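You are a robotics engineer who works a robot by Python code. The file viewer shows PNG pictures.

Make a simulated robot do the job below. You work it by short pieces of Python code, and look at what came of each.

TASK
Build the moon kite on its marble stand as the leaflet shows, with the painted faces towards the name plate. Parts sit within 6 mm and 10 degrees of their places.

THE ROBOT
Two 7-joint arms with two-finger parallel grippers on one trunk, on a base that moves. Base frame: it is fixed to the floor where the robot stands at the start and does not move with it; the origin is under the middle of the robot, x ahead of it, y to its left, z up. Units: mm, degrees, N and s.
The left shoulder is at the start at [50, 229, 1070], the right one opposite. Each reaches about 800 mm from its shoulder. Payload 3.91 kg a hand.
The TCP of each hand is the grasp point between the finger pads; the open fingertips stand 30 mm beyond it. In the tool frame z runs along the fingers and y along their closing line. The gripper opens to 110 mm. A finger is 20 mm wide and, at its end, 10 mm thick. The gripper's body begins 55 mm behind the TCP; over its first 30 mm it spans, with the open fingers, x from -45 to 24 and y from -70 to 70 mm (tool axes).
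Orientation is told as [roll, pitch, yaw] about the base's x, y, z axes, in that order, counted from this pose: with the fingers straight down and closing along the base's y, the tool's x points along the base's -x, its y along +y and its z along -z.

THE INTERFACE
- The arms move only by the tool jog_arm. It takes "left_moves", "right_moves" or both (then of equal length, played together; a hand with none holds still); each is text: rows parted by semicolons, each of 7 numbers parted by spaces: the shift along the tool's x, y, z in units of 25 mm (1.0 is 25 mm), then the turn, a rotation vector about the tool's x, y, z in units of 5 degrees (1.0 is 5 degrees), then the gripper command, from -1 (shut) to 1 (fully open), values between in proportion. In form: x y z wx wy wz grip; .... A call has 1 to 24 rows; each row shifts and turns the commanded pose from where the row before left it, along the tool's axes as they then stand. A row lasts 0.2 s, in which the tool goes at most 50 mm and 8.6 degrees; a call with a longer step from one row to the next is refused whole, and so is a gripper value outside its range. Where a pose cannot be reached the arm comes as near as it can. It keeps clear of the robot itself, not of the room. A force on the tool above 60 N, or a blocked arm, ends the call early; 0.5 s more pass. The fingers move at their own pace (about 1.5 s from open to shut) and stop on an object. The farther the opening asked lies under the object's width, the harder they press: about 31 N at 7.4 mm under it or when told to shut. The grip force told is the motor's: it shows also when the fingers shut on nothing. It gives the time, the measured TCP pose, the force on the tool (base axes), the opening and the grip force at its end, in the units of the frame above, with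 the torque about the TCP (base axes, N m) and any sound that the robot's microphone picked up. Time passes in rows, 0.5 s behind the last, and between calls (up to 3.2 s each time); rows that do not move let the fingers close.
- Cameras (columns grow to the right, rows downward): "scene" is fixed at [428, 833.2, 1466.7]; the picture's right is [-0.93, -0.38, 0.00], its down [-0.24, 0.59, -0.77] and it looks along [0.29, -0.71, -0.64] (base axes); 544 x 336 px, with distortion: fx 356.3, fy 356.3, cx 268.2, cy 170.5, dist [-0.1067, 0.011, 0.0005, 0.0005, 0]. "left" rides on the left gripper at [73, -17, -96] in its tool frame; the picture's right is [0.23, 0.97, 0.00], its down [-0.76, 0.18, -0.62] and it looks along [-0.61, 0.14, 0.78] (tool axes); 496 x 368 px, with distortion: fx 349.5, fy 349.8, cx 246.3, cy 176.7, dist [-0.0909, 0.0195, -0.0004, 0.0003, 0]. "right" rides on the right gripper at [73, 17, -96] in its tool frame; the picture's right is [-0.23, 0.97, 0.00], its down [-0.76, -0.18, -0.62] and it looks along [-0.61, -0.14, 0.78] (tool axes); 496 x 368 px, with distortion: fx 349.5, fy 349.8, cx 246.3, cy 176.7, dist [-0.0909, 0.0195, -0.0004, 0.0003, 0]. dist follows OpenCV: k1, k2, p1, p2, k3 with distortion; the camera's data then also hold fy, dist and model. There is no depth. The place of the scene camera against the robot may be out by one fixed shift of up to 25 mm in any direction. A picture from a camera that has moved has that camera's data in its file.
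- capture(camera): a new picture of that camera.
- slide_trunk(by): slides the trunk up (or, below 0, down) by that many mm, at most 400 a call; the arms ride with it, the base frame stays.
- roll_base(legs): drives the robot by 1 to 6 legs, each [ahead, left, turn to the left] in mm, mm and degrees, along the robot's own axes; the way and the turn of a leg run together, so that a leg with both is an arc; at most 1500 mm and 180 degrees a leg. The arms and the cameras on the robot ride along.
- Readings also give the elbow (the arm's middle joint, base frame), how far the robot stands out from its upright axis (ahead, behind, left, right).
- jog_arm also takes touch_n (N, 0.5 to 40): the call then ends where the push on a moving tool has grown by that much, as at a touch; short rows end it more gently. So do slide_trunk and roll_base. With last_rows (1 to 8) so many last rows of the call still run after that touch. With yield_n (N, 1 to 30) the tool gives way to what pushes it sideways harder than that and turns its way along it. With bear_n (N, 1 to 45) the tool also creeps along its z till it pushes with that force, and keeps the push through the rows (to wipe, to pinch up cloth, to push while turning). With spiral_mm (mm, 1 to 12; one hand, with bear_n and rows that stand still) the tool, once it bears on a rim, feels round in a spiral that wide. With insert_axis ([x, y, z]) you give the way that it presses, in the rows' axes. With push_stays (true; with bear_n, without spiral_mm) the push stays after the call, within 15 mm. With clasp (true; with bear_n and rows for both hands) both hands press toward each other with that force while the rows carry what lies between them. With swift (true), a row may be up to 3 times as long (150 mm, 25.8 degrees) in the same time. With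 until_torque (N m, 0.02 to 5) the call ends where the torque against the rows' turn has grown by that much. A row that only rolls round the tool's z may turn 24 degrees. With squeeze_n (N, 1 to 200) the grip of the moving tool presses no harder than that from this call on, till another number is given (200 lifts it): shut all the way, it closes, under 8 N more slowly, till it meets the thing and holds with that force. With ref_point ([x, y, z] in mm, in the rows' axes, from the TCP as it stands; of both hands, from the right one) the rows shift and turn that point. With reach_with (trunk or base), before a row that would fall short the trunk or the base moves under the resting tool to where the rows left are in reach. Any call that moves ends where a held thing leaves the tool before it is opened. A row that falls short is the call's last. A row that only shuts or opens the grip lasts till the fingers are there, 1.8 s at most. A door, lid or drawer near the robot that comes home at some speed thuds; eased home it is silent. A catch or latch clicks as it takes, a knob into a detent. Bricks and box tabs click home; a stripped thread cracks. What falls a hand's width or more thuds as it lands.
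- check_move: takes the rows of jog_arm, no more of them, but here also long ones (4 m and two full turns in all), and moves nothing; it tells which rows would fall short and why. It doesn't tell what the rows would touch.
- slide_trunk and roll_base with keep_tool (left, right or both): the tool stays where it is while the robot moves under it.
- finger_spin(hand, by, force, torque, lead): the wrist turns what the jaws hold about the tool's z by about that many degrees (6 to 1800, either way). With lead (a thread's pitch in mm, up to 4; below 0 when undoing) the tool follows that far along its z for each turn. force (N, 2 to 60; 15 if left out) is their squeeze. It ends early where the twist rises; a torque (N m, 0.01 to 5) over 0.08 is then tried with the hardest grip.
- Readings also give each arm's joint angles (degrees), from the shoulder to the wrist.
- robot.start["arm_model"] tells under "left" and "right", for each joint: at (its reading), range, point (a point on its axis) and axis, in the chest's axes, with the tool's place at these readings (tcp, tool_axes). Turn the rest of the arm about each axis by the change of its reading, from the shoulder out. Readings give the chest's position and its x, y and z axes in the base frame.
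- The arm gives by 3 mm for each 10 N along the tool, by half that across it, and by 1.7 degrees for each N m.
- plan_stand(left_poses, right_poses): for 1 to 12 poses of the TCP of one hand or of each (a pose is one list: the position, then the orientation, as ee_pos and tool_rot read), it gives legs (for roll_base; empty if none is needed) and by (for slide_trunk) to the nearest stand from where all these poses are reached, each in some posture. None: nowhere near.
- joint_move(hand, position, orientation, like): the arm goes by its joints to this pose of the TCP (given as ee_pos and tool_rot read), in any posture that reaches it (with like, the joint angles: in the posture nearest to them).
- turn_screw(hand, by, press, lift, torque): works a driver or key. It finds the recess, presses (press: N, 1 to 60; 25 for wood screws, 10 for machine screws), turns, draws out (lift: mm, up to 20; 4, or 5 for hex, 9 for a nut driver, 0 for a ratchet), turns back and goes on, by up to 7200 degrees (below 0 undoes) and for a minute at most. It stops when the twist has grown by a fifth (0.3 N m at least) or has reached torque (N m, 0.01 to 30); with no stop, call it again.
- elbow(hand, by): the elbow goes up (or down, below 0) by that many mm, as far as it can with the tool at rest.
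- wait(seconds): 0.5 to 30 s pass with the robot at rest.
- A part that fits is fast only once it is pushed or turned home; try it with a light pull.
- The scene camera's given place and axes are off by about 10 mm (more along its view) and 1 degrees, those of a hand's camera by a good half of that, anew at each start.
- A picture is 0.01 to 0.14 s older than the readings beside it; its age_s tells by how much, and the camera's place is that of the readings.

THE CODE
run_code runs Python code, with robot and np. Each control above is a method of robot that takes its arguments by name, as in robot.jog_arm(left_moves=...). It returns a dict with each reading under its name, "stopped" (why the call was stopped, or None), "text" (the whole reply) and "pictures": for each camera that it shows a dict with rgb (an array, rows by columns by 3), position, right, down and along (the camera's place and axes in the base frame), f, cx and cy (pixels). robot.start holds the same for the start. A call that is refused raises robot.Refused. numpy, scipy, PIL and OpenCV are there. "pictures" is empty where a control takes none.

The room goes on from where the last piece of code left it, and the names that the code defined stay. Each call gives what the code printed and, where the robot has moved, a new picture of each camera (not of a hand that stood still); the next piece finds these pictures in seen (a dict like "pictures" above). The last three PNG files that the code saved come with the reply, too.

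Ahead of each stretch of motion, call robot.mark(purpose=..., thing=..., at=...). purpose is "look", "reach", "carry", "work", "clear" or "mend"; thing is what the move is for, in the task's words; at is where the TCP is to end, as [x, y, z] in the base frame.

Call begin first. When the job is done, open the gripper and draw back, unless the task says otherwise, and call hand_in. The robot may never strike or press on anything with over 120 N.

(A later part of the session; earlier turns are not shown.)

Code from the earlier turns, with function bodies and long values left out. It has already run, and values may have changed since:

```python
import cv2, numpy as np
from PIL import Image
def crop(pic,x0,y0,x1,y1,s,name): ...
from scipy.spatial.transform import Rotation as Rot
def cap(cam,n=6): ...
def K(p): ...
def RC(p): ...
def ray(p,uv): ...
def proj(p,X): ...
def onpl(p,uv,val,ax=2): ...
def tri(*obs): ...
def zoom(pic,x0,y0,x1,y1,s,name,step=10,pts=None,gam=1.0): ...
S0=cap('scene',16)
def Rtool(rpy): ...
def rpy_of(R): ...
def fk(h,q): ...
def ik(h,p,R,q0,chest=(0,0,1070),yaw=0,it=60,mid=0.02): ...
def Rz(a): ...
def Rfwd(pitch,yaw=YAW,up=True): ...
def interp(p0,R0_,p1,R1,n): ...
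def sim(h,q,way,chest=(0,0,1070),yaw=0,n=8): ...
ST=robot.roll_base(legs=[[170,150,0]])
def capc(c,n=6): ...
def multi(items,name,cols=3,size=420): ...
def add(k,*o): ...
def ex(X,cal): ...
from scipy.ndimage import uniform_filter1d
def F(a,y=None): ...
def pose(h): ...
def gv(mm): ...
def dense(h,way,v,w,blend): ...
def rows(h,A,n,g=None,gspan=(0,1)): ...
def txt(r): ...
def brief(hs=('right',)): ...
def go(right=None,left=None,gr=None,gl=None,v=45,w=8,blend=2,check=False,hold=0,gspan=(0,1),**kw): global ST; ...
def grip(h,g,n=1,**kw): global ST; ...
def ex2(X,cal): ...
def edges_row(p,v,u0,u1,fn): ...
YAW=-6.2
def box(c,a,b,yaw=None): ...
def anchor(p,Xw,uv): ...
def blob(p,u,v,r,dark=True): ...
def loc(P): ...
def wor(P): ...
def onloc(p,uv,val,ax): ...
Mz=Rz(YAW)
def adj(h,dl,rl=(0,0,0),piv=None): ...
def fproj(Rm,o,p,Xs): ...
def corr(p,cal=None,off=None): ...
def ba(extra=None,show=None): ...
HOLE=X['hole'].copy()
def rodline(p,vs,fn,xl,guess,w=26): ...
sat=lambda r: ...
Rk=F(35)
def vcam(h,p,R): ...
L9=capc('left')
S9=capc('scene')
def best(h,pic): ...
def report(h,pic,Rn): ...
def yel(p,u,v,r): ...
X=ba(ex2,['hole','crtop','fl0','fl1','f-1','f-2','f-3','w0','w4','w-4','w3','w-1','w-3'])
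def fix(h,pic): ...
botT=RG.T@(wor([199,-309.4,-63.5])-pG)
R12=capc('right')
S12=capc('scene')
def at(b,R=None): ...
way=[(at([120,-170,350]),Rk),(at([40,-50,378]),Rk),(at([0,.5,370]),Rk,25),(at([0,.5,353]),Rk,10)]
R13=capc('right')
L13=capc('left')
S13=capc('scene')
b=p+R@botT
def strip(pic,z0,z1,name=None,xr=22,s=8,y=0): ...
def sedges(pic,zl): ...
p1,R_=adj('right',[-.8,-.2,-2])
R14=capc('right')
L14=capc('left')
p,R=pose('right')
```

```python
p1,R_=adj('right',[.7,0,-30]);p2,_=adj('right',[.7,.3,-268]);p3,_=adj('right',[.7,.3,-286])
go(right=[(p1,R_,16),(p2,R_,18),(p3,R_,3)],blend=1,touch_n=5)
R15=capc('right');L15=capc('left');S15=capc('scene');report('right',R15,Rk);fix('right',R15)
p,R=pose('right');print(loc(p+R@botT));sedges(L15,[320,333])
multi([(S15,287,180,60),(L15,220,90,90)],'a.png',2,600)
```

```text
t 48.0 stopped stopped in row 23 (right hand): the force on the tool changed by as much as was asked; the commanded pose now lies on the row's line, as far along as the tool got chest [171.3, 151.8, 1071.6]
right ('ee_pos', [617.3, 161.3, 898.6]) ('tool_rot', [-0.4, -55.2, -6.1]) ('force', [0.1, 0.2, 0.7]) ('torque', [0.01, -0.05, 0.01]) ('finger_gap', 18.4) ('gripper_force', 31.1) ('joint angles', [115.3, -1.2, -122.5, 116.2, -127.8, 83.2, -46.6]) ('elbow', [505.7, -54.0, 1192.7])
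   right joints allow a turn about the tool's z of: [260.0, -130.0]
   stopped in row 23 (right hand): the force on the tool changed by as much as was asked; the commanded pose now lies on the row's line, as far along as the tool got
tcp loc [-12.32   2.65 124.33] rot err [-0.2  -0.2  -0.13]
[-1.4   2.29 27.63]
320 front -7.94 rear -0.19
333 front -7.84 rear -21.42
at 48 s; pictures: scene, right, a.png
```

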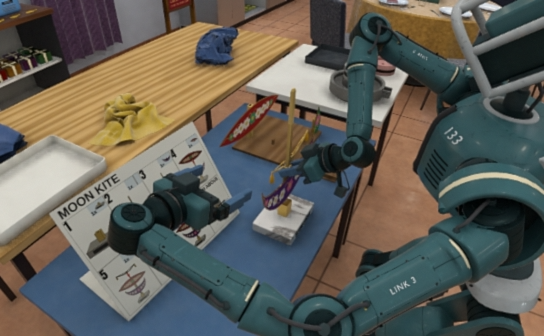

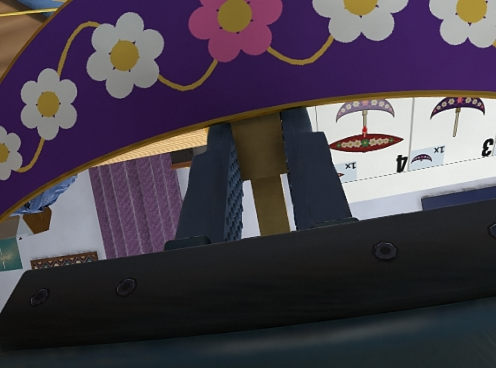

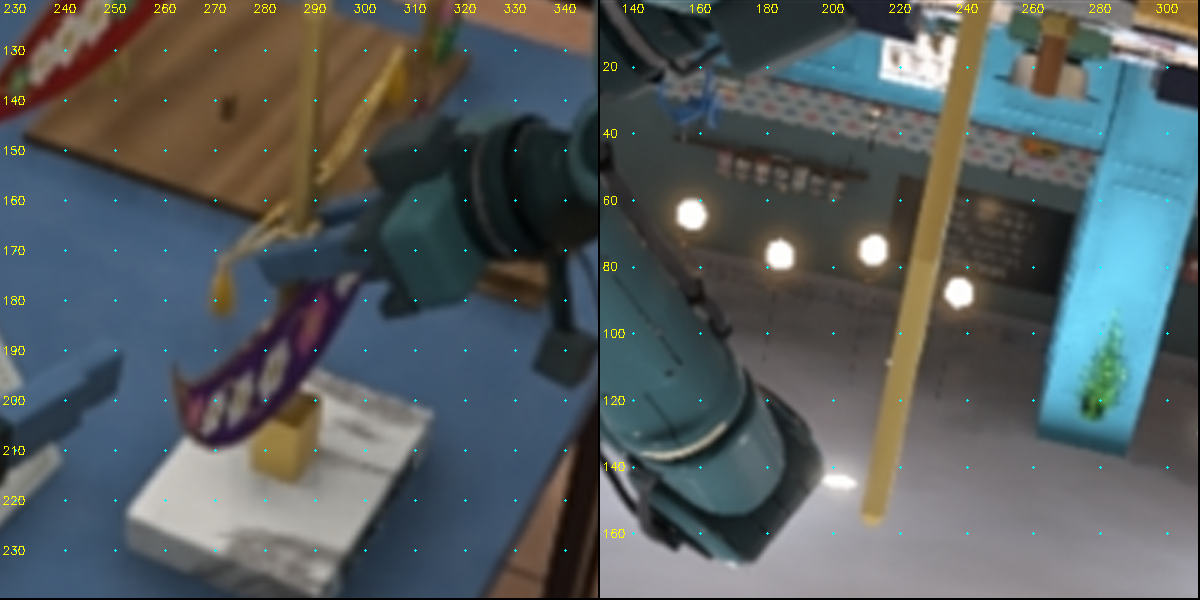

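```python
robot.mark(purpose='clear',thing='purple crescent',at=pose('right')[0].tolist())
grip('right',gv(46))
R16=capc('right');L16=capc('left');S16=capc('scene',12);report('right',R16,Rk);fix('right',R16)
sedges(L16,[320,333]);strip(L16,270,360,'b.png')
multi([(R15,268,195,50),(R16,268,195,50),(S16,250,108,9),(S9,292,92,10),(S16,292,92,10),(S12,273,143,10)],'a.png',3,450)
a=S9['rgb'][215:250,250:305].astype(np.float32).mean(2);b=S16['rgb'][215:250,250:305].astype(np.float32).mean(2)
print('stand shift px',cv2.findTransformECC(a,b,np.eye(2,3,dtype=np.float32),cv2.MOTION_TRANSLATION)[1][:,2])
Sc=corr(S0);print(onloc(Sc,(249.6,104.6),-309.5,1),onloc(Sc,(273.3,120),-309.4,1))
```

```text
t 48.8 stopped None chest [171.3, 151.8, 1071.6]
right ('ee_pos', [617.4, 161.2, 898.6]) ('tool_rot', [-0.4, -55.1, -6.1]) ('force', [-0.6, 0.5, -0.1]) ('torque', [0.02, 0.01, -0.03]) ('finger_gap', 46.3) ('gripper_force', 0.2) ('joint angles', [115.2, -1.2, -122.5, 116.2, -127.8, 83.2, -46.6]) ('elbow', [505.7, -54.0, 1192.7])
   left_mean force: [0.0, -0.16, -0.09]
   right_mean force: [0.11, 0.03, -0.16]
   right joints allow a turn about the tool's z of: [260.0, -130.0]
tcp loc [-12.27   2.6  124.31] rot err [-0.2  -0.15 -0.14]
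320 front -8.18 rear -0.63
333 front -8.34 rear -21.42
stand shift px [-0.2   0.11]
[ 295.71 -309.5    72.73] [ 199.19 -309.4    38.21]
at 49 s; pictures: scene, right, b.png, a.png
```

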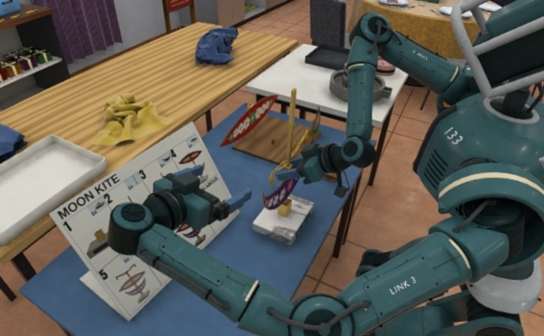

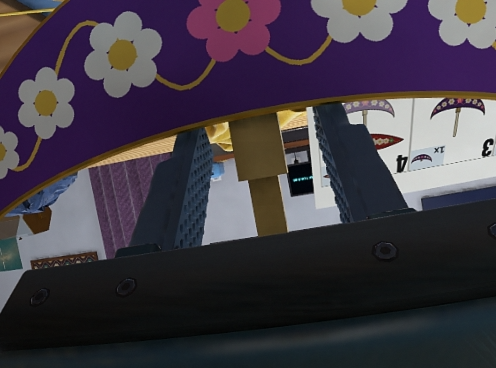

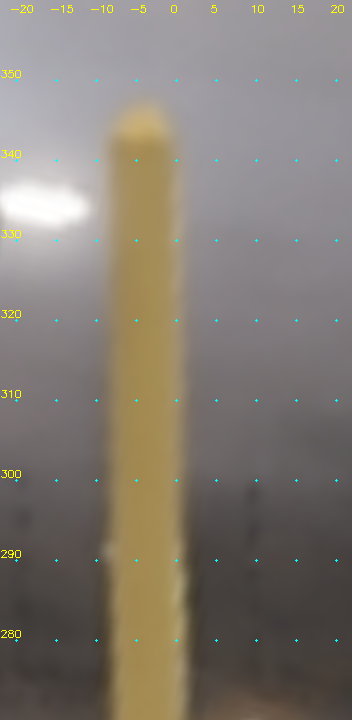

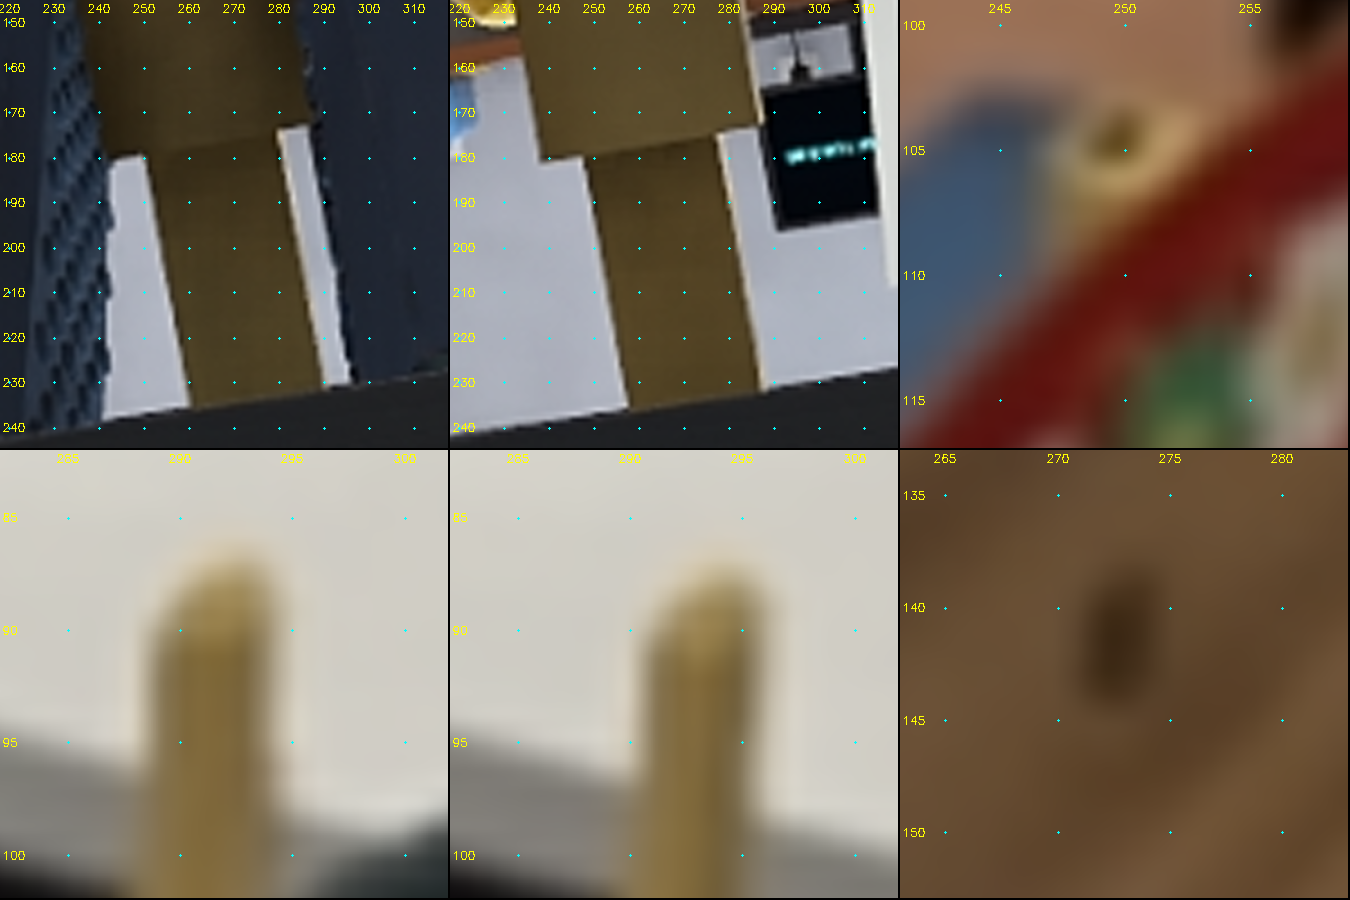

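```python
def shift(p,q,u,v,r,ch=None,init=(0,0)):
    f=lambda x:(x['rgb'].astype(np.float32).mean(2) if ch is None else x['rgb'][...,ch].astype(np.float32))
    a=np.ascontiguousarray(f(p)[v-r:v+r+1,u-r:u+r+1]);W=np.float32([[1,0,u-r+init[0]],[0,1,v-r+init[1]]])
    return cv2.findTransformECC(a,f(q),W,cv2.MOTION_TRANSLATION,(3,200,1e-6),None,3)[1][:,2]-[u-r,v-r]
def topshift(S,L,il=(-3,0)):
    ds=shift(S9,S,292,88,5,2);dl=shift(L9,L,216,157,7,2,il);bg=shift(L9,L,337,174,10);print(ds,dl,bg)
    J=lambda pic:np.array([proj(corr(pic),wor(np.array([0,0,344.])+e))[0]-proj(corr(pic),wor([0,0,344]))[0] for e in np.eye(3)[:2]]).T
    A=np.vstack([J(S9),J(L9)]);b=np.r_[ds,dl-bg];s=np.linalg.lstsq(A,b,rcond=None)[0];print('top moved',s,'res',A@s-b);return s
topshift(S16,L16)
Rw=F(45);gW=wor([296.5,-309.5,80.5]);tW=gW-Rw[:,2]*9;preW=tW-Rw[:,2]*45+[0,0,8]
way=[(wor([-68,0,163]),Rk,25),(wor([-60,-215,175]),F(38)),(wor([60,-305,165]),F(42)),(preW,Rw,40)]
robot.mark(purpose='reach',thing='red wing',at=tW.tolist())
go(right=way,gr=gv(42),hold=2)
R17=capc('right');report('right',R17,Rw);fix('right',R17);print(loc(preW))
zoom(R17,160,40,380,200,5,'a.png',10,proj(corr(R17),box(wor([296.5,-309.5,72]),7.5,9.5)))
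```

```text
[1.8  0.43] [-3.57 -0.58] [-0.28  0.26]
top moved [-3.91 -0.42] res [-0.1  -0.09 -0.05 -0.03]
t 50.7 stopped None chest [171.4, 152.0, 1071.6]
right ('ee_pos', [554.9, 42.9, 944.9]) ('tool_rot', [0.0, -52.9, -5.9]) ('force', [-0.2, -0.4, 0.2]) ('torque', [0.01, -0.03, 0.02]) ('finger_gap', 42.3) ('gripper_force', 0.0) ('joint angles', [126.5, 22.0, -123.0, 143.9, -127.8, 85.1, -47.0]) ('elbow', [467.4, -176.7, 1234.6])
   right hand out of reach, approached as far as the arm can: row 7 (row 7: joint 4 at its end (1 is at the shoulder); short by 23.0 mm and 0.0 degrees)
   right joints allow a turn about the tool's z of: [250.0, -150.0]
tcp loc [ -61.2  -121.44  171.87] rot err [ 0.01 -7.92  0.24]
[ 258.32 -309.5   126.68]
at 51 s; pictures: scene, right, a.png
```

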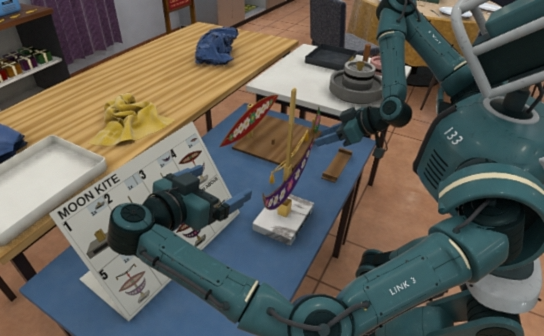

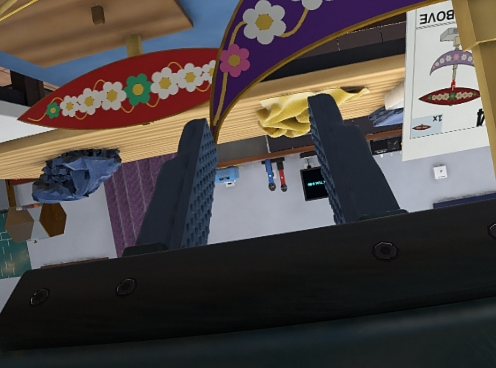

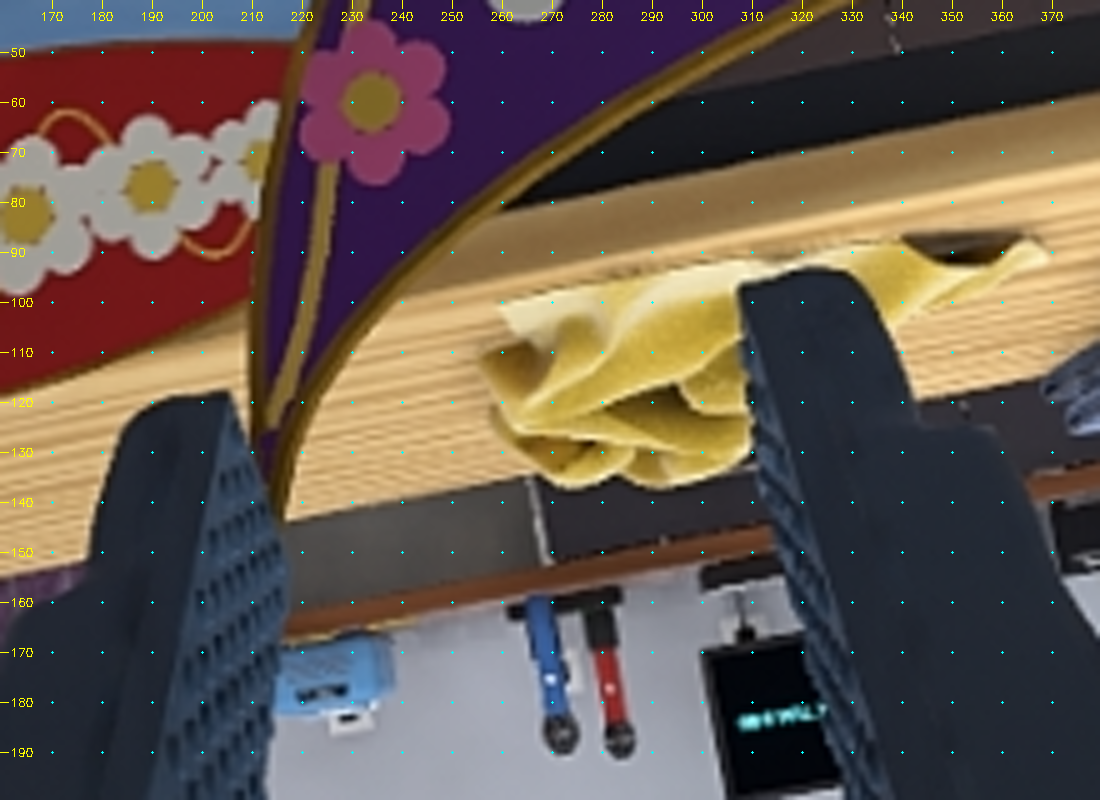

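```python
def okay(way,h='right'):
    A=dense(h,way,45,8,2);n=min(24,int(np.ceil((len(A)-1)/20)));t=robot.check_move(**{h+'_moves':txt(rows(h,A,n))})['text'];print(n,t);return 'every row is in reach' in t
way=[(wor([-42,-125,228]),F(42)),(wor([70,-255,232]),F(45)),(preW,Rw,40)]
if okay(way):
    go(right=way,hold=2)
    R17b=R17;R17=capc('right');report('right',R17,Rw);fix('right',R17);print(loc(preW))
    zoom(R17,160,40,380,200,5,'a.png',10,proj(corr(R17),box(wor([296.5,-309.5,72]),7.5,9.5)))
```

```text
13 every row is in reach
t 53.7 stopped None chest [172.0, 152.0, 1070.5]
right ('ee_pos', [849.5, -181.1, 899.2]) ('tool_rot', [-0.6, -45.3, -6.0]) ('force', [1.0, -0.8, 0.2]) ('torque', [-0.02, 0.05, 0.02]) ('finger_gap', 42.3) ('gripper_force', 0.0) ('joint angles', [104.6, 44.1, -121.7, 76.6, -113.1, 38.8, -123.2]) ('elbow', [451.4, -280.7, 1116.6])
   left_mean force: [-0.38, 0.09, 0.27]
   right_mean force: [-0.13, -0.27, 0.18]
   right joints allow a turn about the tool's z of: [340.0, -50.0]
tcp loc [ 255.32 -313.17  124.96] rot err [-0.38 -0.36 -0.17]
[ 258.32 -309.5   126.68]
at 54 s; pictures: scene, right, a.png
```

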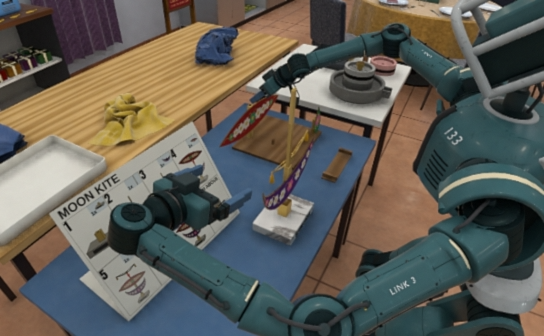

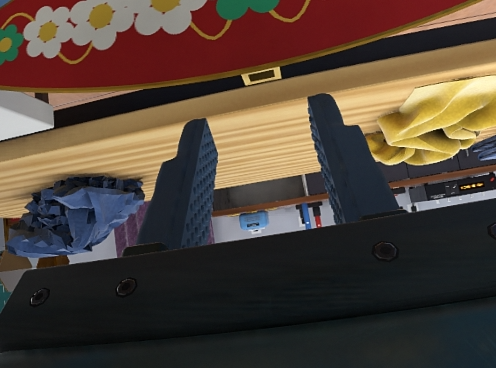

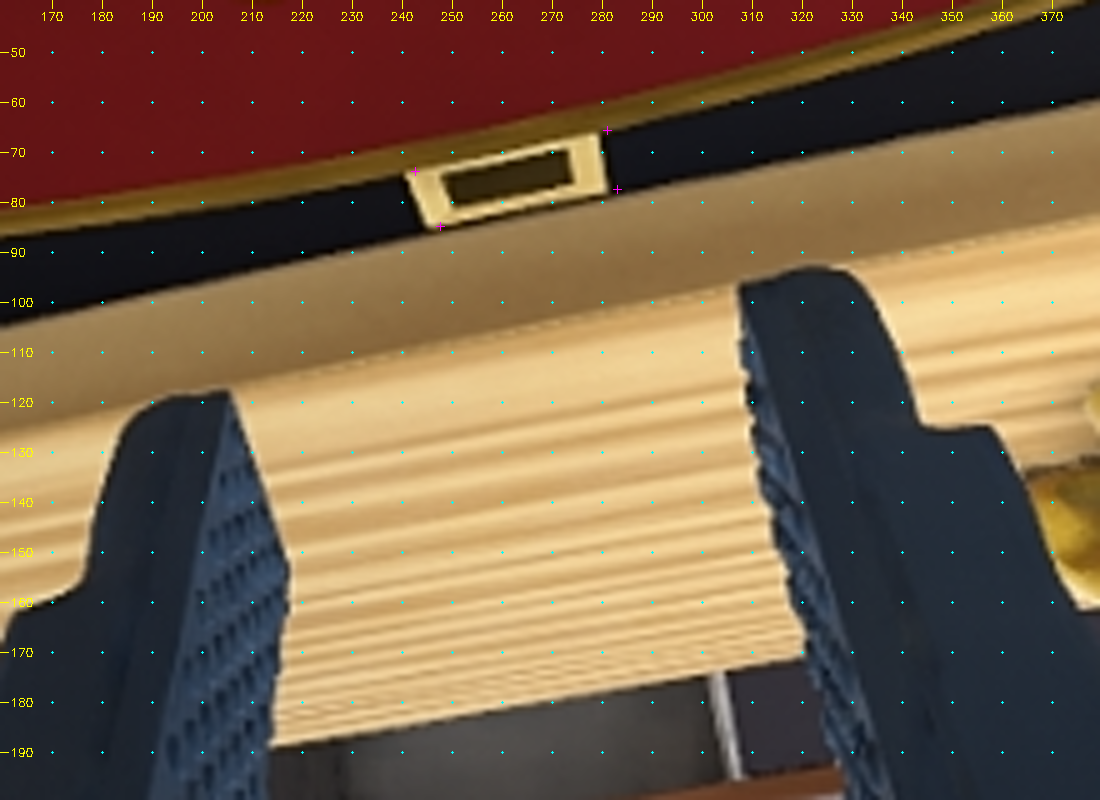

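```python
p,R=pose('right');q=vcam('right',p,R)
print([onloc(q,u,x,0) for u,x in (((240.3,74.3),289),((279,66),289),((281.3,77.8),304),((244.8,85.8),304))])
for k,u in (('w-4',yel(R17,5,44,4)),('w-3',yel(R17,47,30,14))): print(k,u,loc(X[k]),onloc(q,u,loc(X[k])[0],0))
c=onloc(q,(261.4,76),296.5,0);print(c)
Rw2=F(45,YAW-.35);gW=wor([296.5,c[1],c[2]+9.2]);tW=gW-Rw2[:,2]*9
go(right=[(tW-Rw2[:,2]*6+[0,0,4],Rw2,10),(tW,Rw2,3)],blend=1,touch_n=2.5,hold=1)
R18=capc('right');report('right',R18,Rw2);fix('right',R18);print(loc(tW))
zoom(R18,160,80,380,220,5,'a.png',10,proj(corr(R18),box(wor(c),7.5,9.5)),gam=.7)
```

```text
[array([ 289.  , -319.65,   72.51]), array([ 289.  , -300.54,   72.48]), array([ 304.  , -300.48,   72.49]), array([ 304.  , -320.06,   72.72])]
w-4 (np.float64(4.90909090909091), np.float64(43.90909090909091)) [ 285.34 -451.5    21.48] [ 285.34 -451.8    22.86]
w-3 (np.float64(47.36186770428016), np.float64(31.112840466926073)) [ 285.81 -422.55   21.56] [ 285.81 -423.08   22.75]
[ 296.5  -310.11   72.45]
t 56.5 stopped None chest [172.1, 152.0, 1070.5]
right ('ee_pos', [884.2, -182.1, 862.3]) ('tool_rot', [0.9, -44.8, -7.4]) ('force', [0.7, -0.5, 0.1]) ('torque', [0.0, -0.01, 0.0]) ('finger_gap', 42.3) ('gripper_force', 0.2) ('joint angles', [97.2, 37.4, -120.0, 62.8, -107.3, 33.8, -129.1]) ('elbow', [478.2, -250.5, 1092.1])
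   right joints allow a turn about the tool's z of: [320.0, -40.0]
tcp loc [ 290.32 -309.95   88.53] rot err [ 0.67  0.16 -0.18]
[ 290.14 -310.07   88.01]
at 57 s; pictures: scene, right, a.png
```

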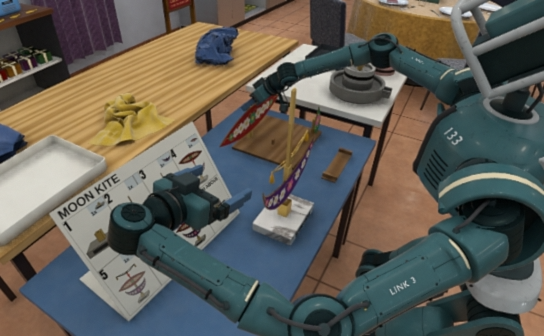

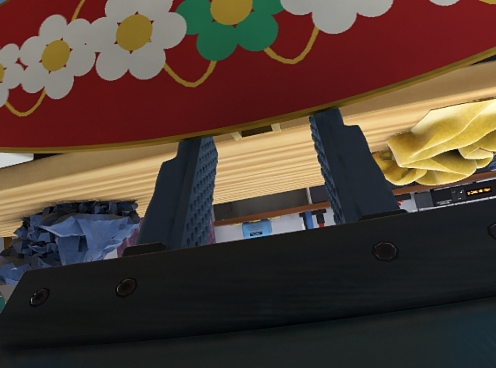

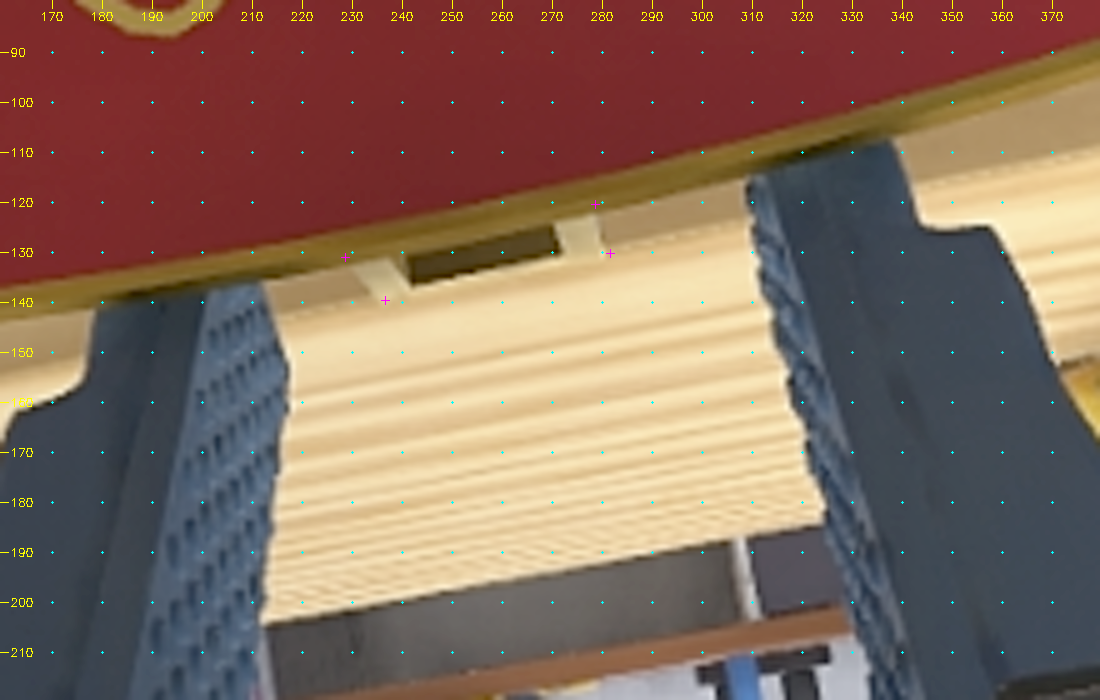

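```python
grip('right',-1)
R19=capc('right');report('right',R19,Rw2);fix('right',R19)
pG,RG=pose('right');topT=RG.T@(wor(c)-pG);botT=RG.T@(wor([296.5,c[1],-63.5])-pG);print(topT,botT);botT[1]=0
assert 16<ST['right_finger_gap']<20
robot.mark(purpose='carry',thing='red wing onto the spine',at=(wor([0,0,128])-Rw@botT).tolist())
go(right=[(pG+[0,0,24],RG,9),(pG+[0,0,50],RG,18)])
R20=capc('right');S20=capc('scene');fix('right',R20)
for u,v in ((133,30),(55,55),(230,10)): print([np.round(yel(r,u,v,min(v,20)),1) for r in (R18,R19,R20)])
multi([(R19,260,120,120),(R20,260,120,120),(S20,255,115,45)],'a.png',3,450)
```

```text
t 57.4 stopped None chest [172.0, 152.0, 1070.5]
right ('ee_pos', [883.1, -182.2, 861.9]) ('tool_rot', [1.0, -44.8, -7.3]) ('force', [-0.9, -0.3, -1.4]) ('torque', [0.07, -0.04, -0.01]) ('finger_gap', 18.2) ('gripper_force', 30.9) ('joint angles', [97.2, 37.5, -120.0, 62.8, -107.4, 33.8, -129.1]) ('elbow', [475.2, -250.0, 1092.5])
   left_mean force: [0.02, 0.18, 0.12]
   right_mean force: [0.07, 0.22, -0.46]
   right joints allow a turn about the tool's z of: [320.0, -40.0]
tcp loc [ 289.25 -310.26   87.82] rot err [ 0.69  0.15 -0.09]
[ 5.7   0.02 16.  ] [101.57  -1.6  112.38]
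t 59.1 stopped None chest [172.9, 152.4, 1069.4]
right ('ee_pos', [884.1, -183.2, 910.9]) ('tool_rot', [0.8, -44.8, -7.3]) ('force', [-0.9, 0.5, -0.6]) ('torque', [0.01, 0.0, -0.02]) ('finger_gap', 18.2) ('gripper_force', 31.2) ('joint angles', [102.7, 38.3, -119.8, 64.6, -102.7, 38.1, -133.2]) ('elbow', [473.5, -256.1, 1116.1])
   right joints allow a turn about the tool's z of: [320.0, -40.0]
[array([133.8,  31.9]), array([135.3,  31.9]), array([135.3,  31.8])]
[array([55.3, 55. ]), array([56.6, 55.1]), array([56.7, 55.1])]
[array([230.,  10.]), array([230.,  10.]), array([230.,  10.])]
at 59 s; pictures: scene, right, a.png
```

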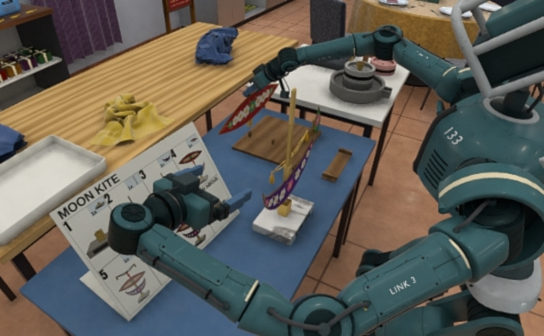

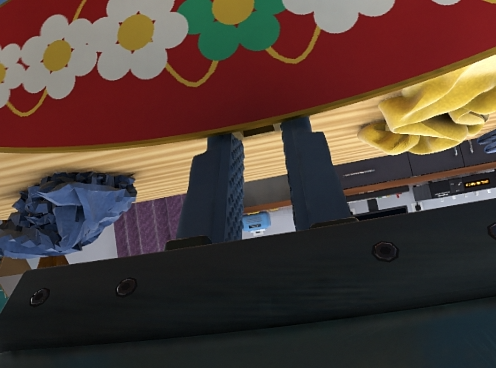

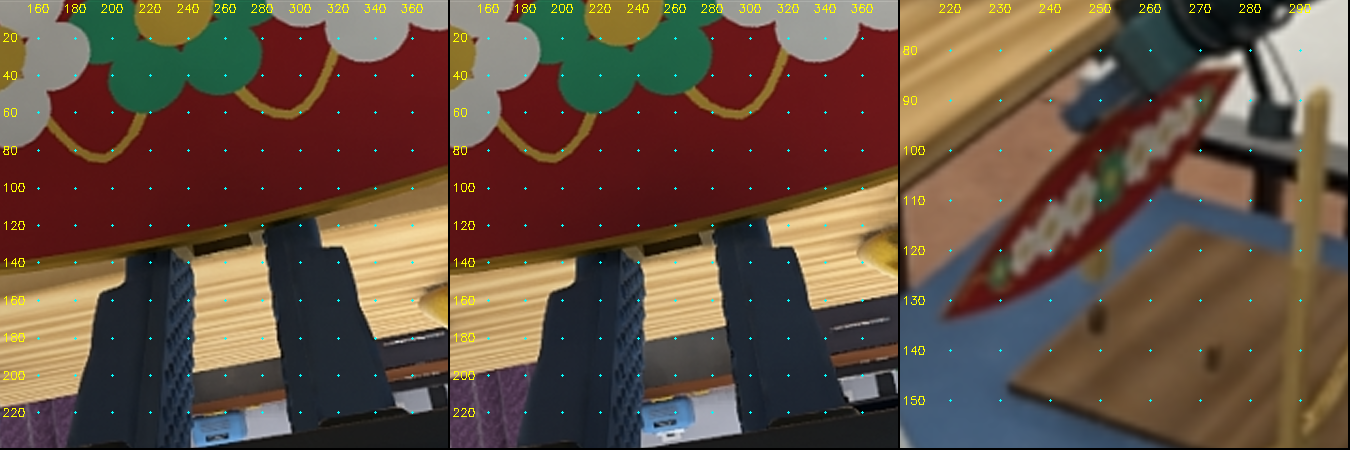

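```python
q=vcam('right',pG,RG);E=[]
for u in list(range(10,200,15))+list(range(330,490,15)):
    col=R20['rgb'][:,u].astype(float);s=(col[:,0]-col[:,1])/(col.sum(1)+20);red=np.nonzero(s>.3)[0];red=red[red<160];v=red.max()
    hi=s[v-3];lo=s[v+2];w=np.clip((s[v-2:v+3]-lo)/(hi-lo),0,1).sum();E.append(onloc(q,(u,v-2.5+w),286.6,0))
E=np.array(E);yy=E[:,1]+309.8;k=np.linalg.lstsq(np.c_[yy**0,yy,yy**2,yy**4],E[:,2],rcond=None)[0];print('tilt',np.degrees(k[1]),k[0])
botT[1]=-1.2
Rp=Rot.from_rotvec(Mz@np.radians([0,-.5,0])).as_matrix()@Rz(.37)@RG
way=[(at([150,-180,350],Rp),Rp),(at([40,-50,380],Rp),Rp),(at([-4,0,372],Rp),Rp,25),(at([-4,0,355],Rp),Rp,10)]
if okay(way):
    go(right=way,hold=2)
    R21=capc('right');L21=capc('left');S21=capc('scene',10);report('right',R21,Rp);fix('right',R21)
    p,R=pose('right');b=p+R@botT;print(loc(b));print(yel(R21,133,30,20),yel(R21,55,55,20))
    strip(L21,310,440,'a.png');sedges(L21,[320,333,364,372,380])
    multi([(S21,292,80,20,proj(corr(S21),box(b,7.5,9.5)+[wor([-4,0,345])]))],'b.png',1,700)
```

```text
tilt -0.029427162074121275 70.20026512454525
20 every row is in reach
t 63.6 stopped None chest [172.8, 152.4, 1069.6]
right ('ee_pos', [617.4, 160.7, 1280.6]) ('tool_rot', [0.7, -45.2, -6.7]) ('force', [0.5, 0.4, -0.6]) ('torque', [0.0, 0.01, 0.01]) ('finger_gap', 18.2) ('gripper_force', 30.6) ('joint angles', [149.4, 7.6, -99.4, 78.1, -76.1, 89.7, -106.5]) ('elbow', [383.1, -97.6, 1337.6])
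   left_mean force: [0.15, 0.34, 0.26]
   right_mean force: [0.0, -0.22, -0.32]
   right joints allow a turn about the tool's z of: [290.0, -60.0]
tcp loc [-12.02   1.96 506.42] rot err [-0.17  0.12  0.02]
[ -3.77   2.12 355.15]
(np.float64(135.43947100712106), np.float64(31.773143438453715)) (np.float64(56.847113884555384), np.float64(54.96567862714508))
320 front -8.09 rear -0.50
333 front -8.34 rear -0.53
364 front -10.36 rear 4.81
372 front -10.76 rear 4.48
380 front -11.88 rear 4.21
at 64 s; pictures: scene, right, a.png, b.png
```

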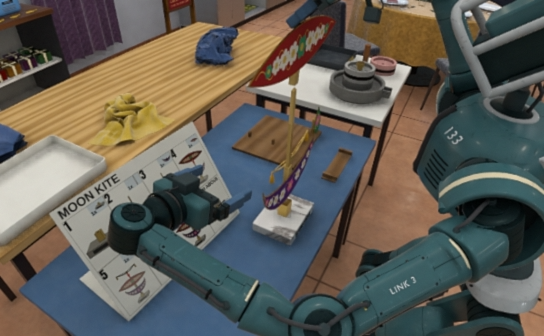

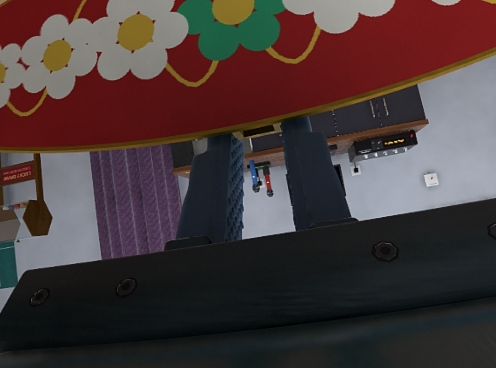

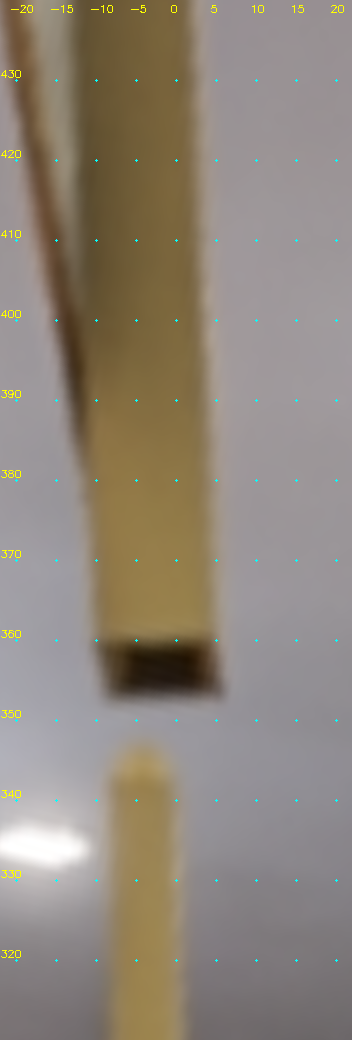

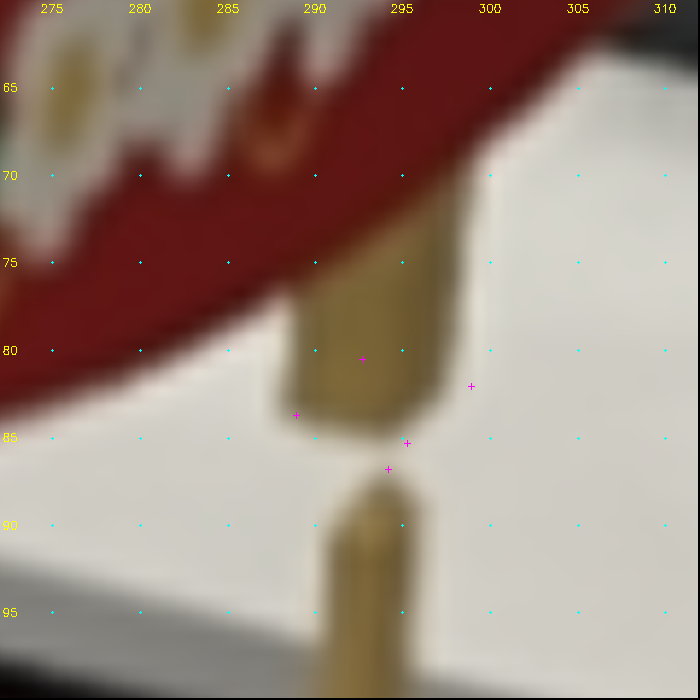

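```python
p1,R_=adj('right',[-1.9,-1.9,-5],[.15,1.5,0],b)
go(right=[(p1,R_,2),(p1-[0,0,13],R_,2.2),(p1+Mz@[.4,0,-42],R_,5)],w=.6,blend=1,touch_n=2.5)
R22=capc('right');L22=capc('left');S22=capc('scene');report('right',R22,R_);fix('right',R22)
p,R=pose('right');print(loc(p+R@botT));strip(L22,270,400,'a.png');sedges(L22,[320,333,340]);print(yel(R22,133,30,20),yel(R22,55,55,20))
multi([(S22,292,95,22)],'b.png',1,600)
```

```text
t 67.2 stopped None chest [172.9, 152.4, 1069.6]
right ('ee_pos', [619.3, 157.7, 1234.1]) ('tool_rot', [1.0, -44.0, -6.9]) ('force', [0.3, -0.8, -0.5]) ('torque', [0.01, -0.01, 0.02]) ('finger_gap', 18.2) ('gripper_force', 30.8) ('joint angles', [146.7, 10.1, -100.5, 86.8, -77.8, 86.4, -100.2]) ('elbow', [394.6, -112.8, 1326.0])
   right joints allow a turn about the tool's z of: [280.0, -70.0]
tcp loc [ -9.66   0.24 460.24] rot err [ 0.05 -0.27 -0.  ]
[ -4.65   0.93 308.83]
320 front -11.94 rear 3.08
333 front -11.92 rear 3.13
340 front -13.61 rear 3.05
(np.float64(135.47619047619048), np.float64(31.69402228976697)) (np.float64(56.884375000000006), np.float64(54.84375))
at 67 s; pictures: scene, right, a.png, b.png
```

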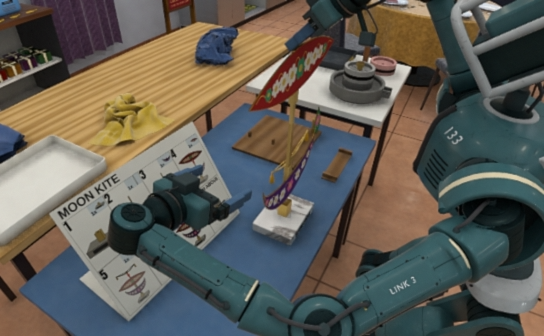

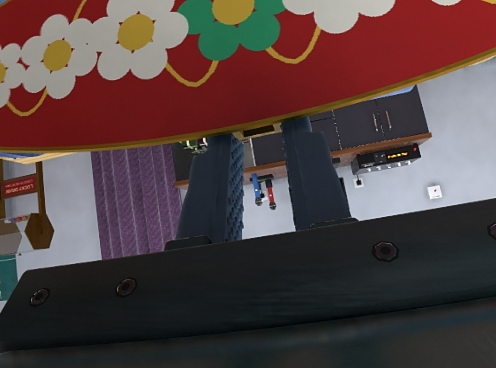

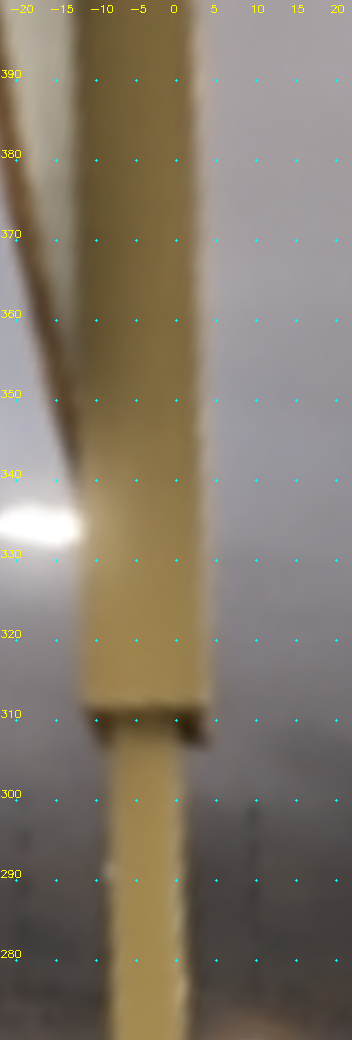

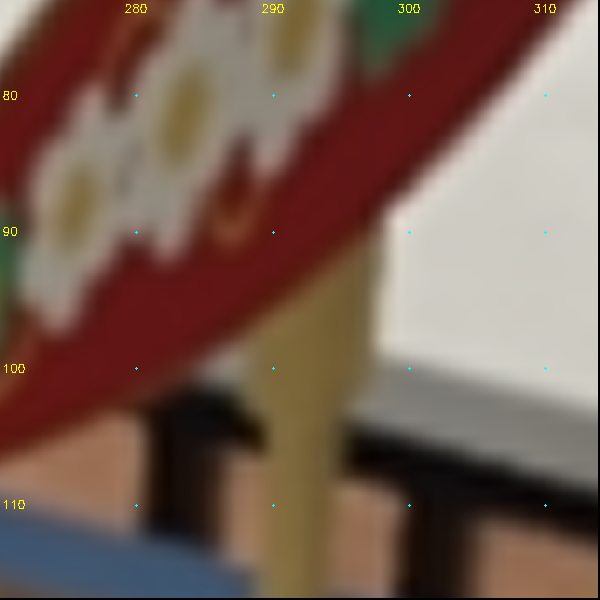

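```python
p2,R_=adj('right',[2.6,0,-170]);p3,_=adj('right',[2.8,0,-187])
go(right=[(p2,R_,14),(p3,R_,2.5)],blend=1,touch_n=3)
R23=capc('right');L23=capc('left');S23=capc('scene');report('right',R23,R_);fix('right',R23)
p,R=pose('right');print(loc(p+R@botT));print(yel(R23,133,30,20),yel(R23,55,55,20))
multi([(S23,287,165,60),(L23,220,100,100)],'a.png',2,600)
```

```text
t 75.7 stopped stopped in row 19 (right hand): the force on the tool changed by as much as was asked; the commanded pose now lies on the row's line, as far along as the tool got chest [173.2, 151.1, 1073.1]
right ('ee_pos', [621.0, 156.5, 1052.8]) ('tool_rot', [1.0, -44.0, -7.0]) ('force', [-0.6, -0.2, -0.1]) ('torque', [0.01, 0.02, -0.01]) ('finger_gap', 18.2) ('gripper_force', 31.1) ('joint angles', [136.8, 9.4, -111.6, 110.0, -93.9, 72.9, -74.2]) ('elbow', [439.3, -108.6, 1291.8])
   right joints allow a turn about the tool's z of: [250.0, -90.0]
   stopped in row 19 (right hand): the force on the tool changed by as much as was asked; the commanded pose now lies on the row's line, as far along as the tool got
tcp loc [ -7.73  -1.22 279.  ] rot err [ 0.04  0.01 -0.01]
[ -2.75  -0.42 127.6 ]
(np.float64(135.53571428571428), np.float64(31.505252100840337)) (np.float64(56.98856209150327), np.float64(54.630718954248366))
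at 76 s; pictures: scene, right, a.png
```

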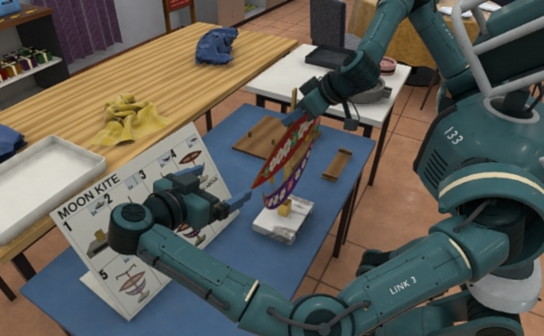

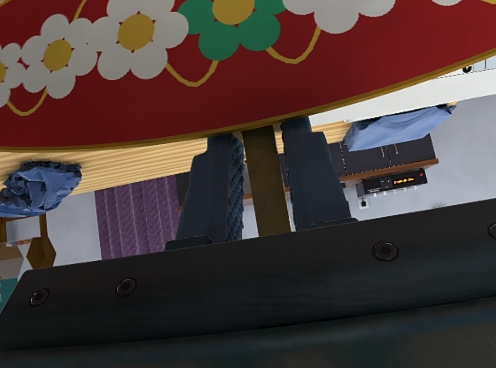

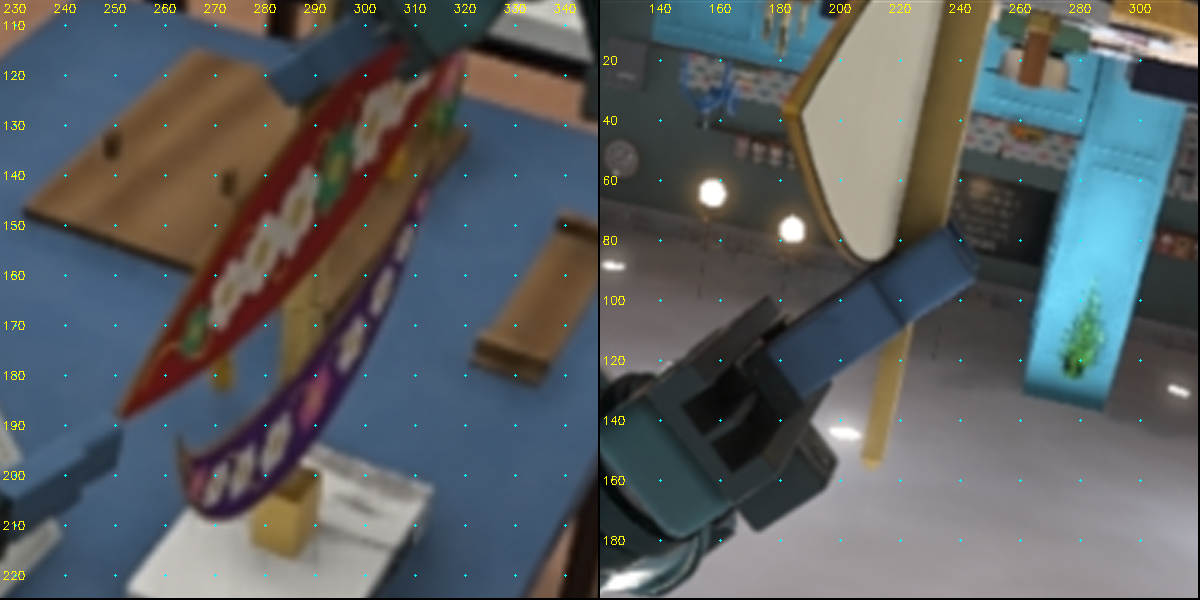

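```python
robot.mark(purpose='clear',thing='red wing',at=pose('right')[0].tolist())
grip('right',gv(42))
R24=capc('right');L24=capc('left');S24=capc('scene',10);fix('right',R24);sedges(L24,[320,333])
def Side(t,yaw=None): return Rz(YAW if yaw is None else yaw)@Rot.from_euler('x',90,degrees=True).as_matrix()@Rz(-90)@F(t,0)
ys=np.linspace(-1,1,43)
OB={'rod':[(-4,0,z) for z in range(0,350,5)],'wing':[(-13,210*y,212+s*50*(1-y*y)) for y in ys for s in(-1,1)],'cres':[(-11,152*y,z) for y in ys for z in (105+57*y*y,28+134*abs(y)**3)],
'fin':[(90,-460+dy,z) for dy,z in((0,54),(15,25),(-15,25),(35,-20),(-35,-20))]+[(107,-460,16)],'bow':[(99.6,-249+140*y,-42+27*abs(y)) for y in ys if abs(y)>.2]}
BOX=[((-10,-38,-55),(10,38,30)),((-45,-72,-100),(24,72,-55)),((-45,-45,-240),(45,45,-85)),((45,-3,-120),(97,40,-80))]
def clear(way,skip=(),h='right'):
    A=dense(h,way,45,8,2)[::4];out={}
    for k,P in OB.items():
        if k in skip: continue
        P=np.array(P,float)@Mz.T+HOLE;m=[]
        for a in A:
            T=(P-a[:3])@Rot.from_quat(a[3:]).as_matrix()
            m.append([np.linalg.norm(np.maximum(np.maximum(np.array(lo)-T,T-hi),0),axis=1).min() for lo,hi in BOX])
        m=np.array(m);print(k,'per box',m.min(0).round(),'along',m.min(1)[::5].round().astype(int).tolist())
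Rb=Side(30,YAW-.2);gB=wor([99.6,-248.9,-47]);tB=gB-Rb[:,2]*22;preB=tB+[0,0,45]
mid=interp(*pose('right'),tB,Rb,10)
way=[(wor([-48,-1,322]),F(46),25),(wor([-42,-120,340]),mid[1][1]),(wor([85,-255,300]),mid[6][1]),(preB+[0,0,70],Rb),(preB,Rb,35)]
clear(way);okay(way)
sim('right',ST['right_joint angles'],[w[:2] for w in way],ST['chest position'])
multi([(R24,265,180,70)],'a.png',1,600)
```

```text
t 76.4 stopped None chest [173.2, 151.1, 1073.1]
right ('ee_pos', [621.0, 156.5, 1052.8]) ('tool_rot', [1.0, -44.0, -7.0]) ('force', [0.1, 0.2, -0.1]) ('torque', [-0.05, 0.04, 0.01]) ('finger_gap', 42.1) ('gripper_force', 0.0) ('joint angles', [136.8, 9.4, -111.6, 110.0, -93.9, 72.9, -74.2]) ('elbow', [439.3, -108.6, 1291.8])
   left_mean force: [0.05, -0.14, 0.15]
   right_mean force: [-0.02, -0.05, 0.39]
   right joints allow a turn about the tool's z of: [250.0, -90.0]
320 front -9.23 rear -1.70
333 front -9.80 rear -1.64
rod per box [ 0. 11. 40. 92.] along [0, 0, 0, 8, 13, 34, 69, 86, 94, 115, 119, 133, 157, 183, 197, 205, 215, 226, 235, 238, 238]
wing per box [ 6. 64. 78. 93.] along [6, 6, 7, 27, 40, 48, 56, 60, 59, 60, 63, 69, 78, 84, 79, 79, 68, 73, 89, 104, 114]
cres per box [114. 120. 129. 125.] along [136, 140, 151, 164, 160, 147, 142, 137, 132, 129, 130, 135, 144, 148, 135, 118, 114, 123, 122, 125, 127]
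fin per box [152. 111. 110. 200.] along [472, 475, 483, 491, 479, 451, 422, 397, 375, 355, 335, 317, 300, 282, 258, 235, 202, 170, 146, 126, 114]
bow per box [ 36.  68.  91. 146.] along [290, 295, 312, 332, 341, 343, 346, 343, 334, 326, 320, 315, 308, 292, 262, 221, 179, 137, 96, 62, 41]
21 every row is in reach
right [ 581.  162. 1096.] q [134.  12. -98. 112. -92.  87. -75.] err 0.0 0.0 elb [ 448. -121. 1284.] wr [ 450.  176. 1232.]
right [ 574.   43. 1114.] q [133.  35. -94. 118. -82.  91. -73.] err 0.0 0.0 elb [ 418. -241. 1252.] wr [ 473.   53. 1274.]
right [ 686. -105. 1074.] q [116.  50. -94.  85. -69.  91. -73.] err 0.0 0.0 elb [ 415. -304. 1165.] wr [ 656. -149. 1256.]
right [ 700. -112.  861.] q [ 81.  56. -86.  82. -68.  71. -62.] err 0.0 0.0 elb [ 413. -322. 1046.] wr [ 689. -206. 1025.]
right [ 700. -112.  791.] q [ 69.  53. -80.  78. -73.  67. -66.] err 0.0 0.0 elb [ 413. -314. 1004.] wr [ 689. -206.  955.]
at 76 s; pictures: scene, right, a.png
```

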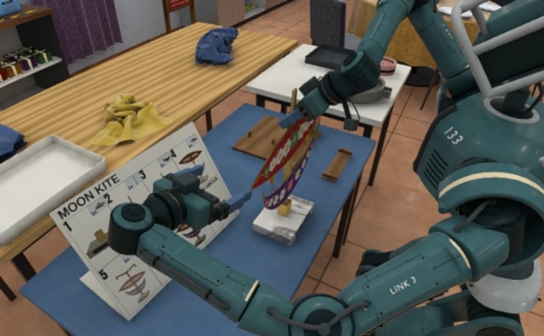

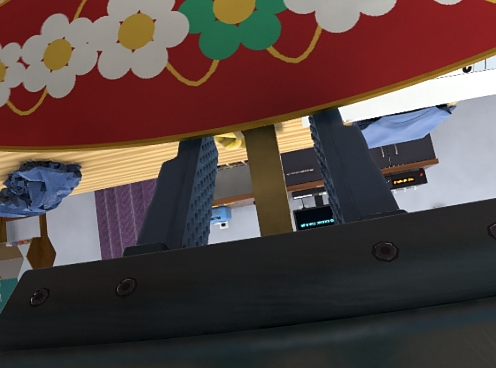

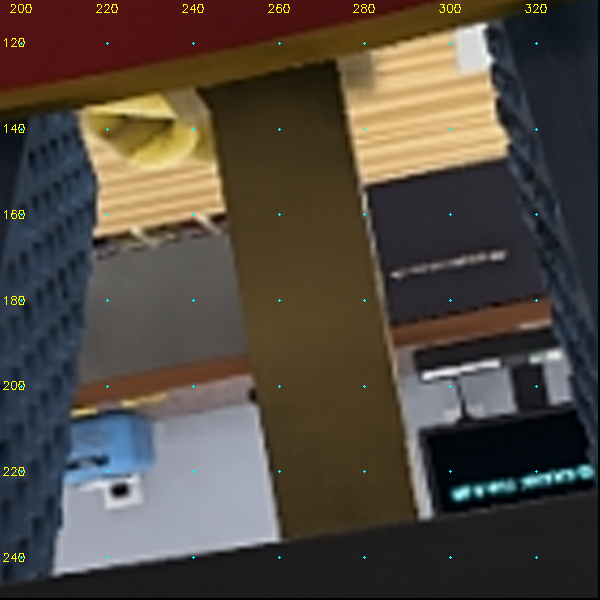

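```python
q=vcam('right',*pose('right'))
for v,a,b_ in ((135,244.3,275.8),(220,258,290.3)): print(onloc(q,(a,v),-9,0),onloc(q,(b_,v),-9,0))
way[0]=(wor([-55,-1,329]),F(46),25);way[1]=(wor([-48,-120,340]),mid[1][1])
robot.mark(purpose='reach',thing='bow with tassels',at=tB.tolist())
if okay(way):
    go(right=way,gr=gv(40),hold=2)
    R25=capc('right');L25=capc('left');S25=capc('scene',10);report('right',R25,Rb);fix('right',R25);print(loc(preB))
    topshift(S25,L25,(-4,0))
    q=vcam('right',*pose('right'));uv=proj(q,box(wor([99.6,-248.9,-37.7]),7.5,9.5));print(uv)
    multi([(R25,*uv.mean(0),40,uv)],'a.png',1,800)
```

```text
[ -9.    -5.24 265.58] [ -9.     6.22 268.02]
[ -9.    -5.54 297.3 ] [ -9.     5.79 299.25]
22 every row is in reach
t 81.3 stopped None chest [173.2, 151.1, 1073.6]
right ('ee_pos', [699.8, -113.2, 790.6]) ('tool_rot', [-0.1, 29.7, -96.2]) ('force', [0.7, -0.2, 0.9]) ('torque', [-0.04, -0.01, 0.01]) ('finger_gap', 38.7) ('gripper_force', 0.1) ('joint angles', [93.8, 50.7, -118.2, 78.2, -50.3, 53.8, -74.8]) ('elbow', [434.6, -303.6, 1073.9])
   left_mean force: [0.05, -0.1, -0.09]
   right_mean force: [-0.26, 0.08, 0.07]
   right joints allow a turn about the tool's z of: [260.0, -100.0]
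tcp loc [  99.49 -260.97   17.26] rot err [-0.32  0.11  0.25]
[  99.56 -259.9    17.05]
[1.8  0.57] [-4.42 -0.9 ] [-0.38  0.24]
top moved [-4.67 -0.19] res [ 0.17 -0.11  0.03  0.19]
[[254.89 152.57]
 [247.95 116.56]
 [283.2  147.3 ]
 [276.5  110.82]]
at 81 s; pictures: scene, right, a.png
```

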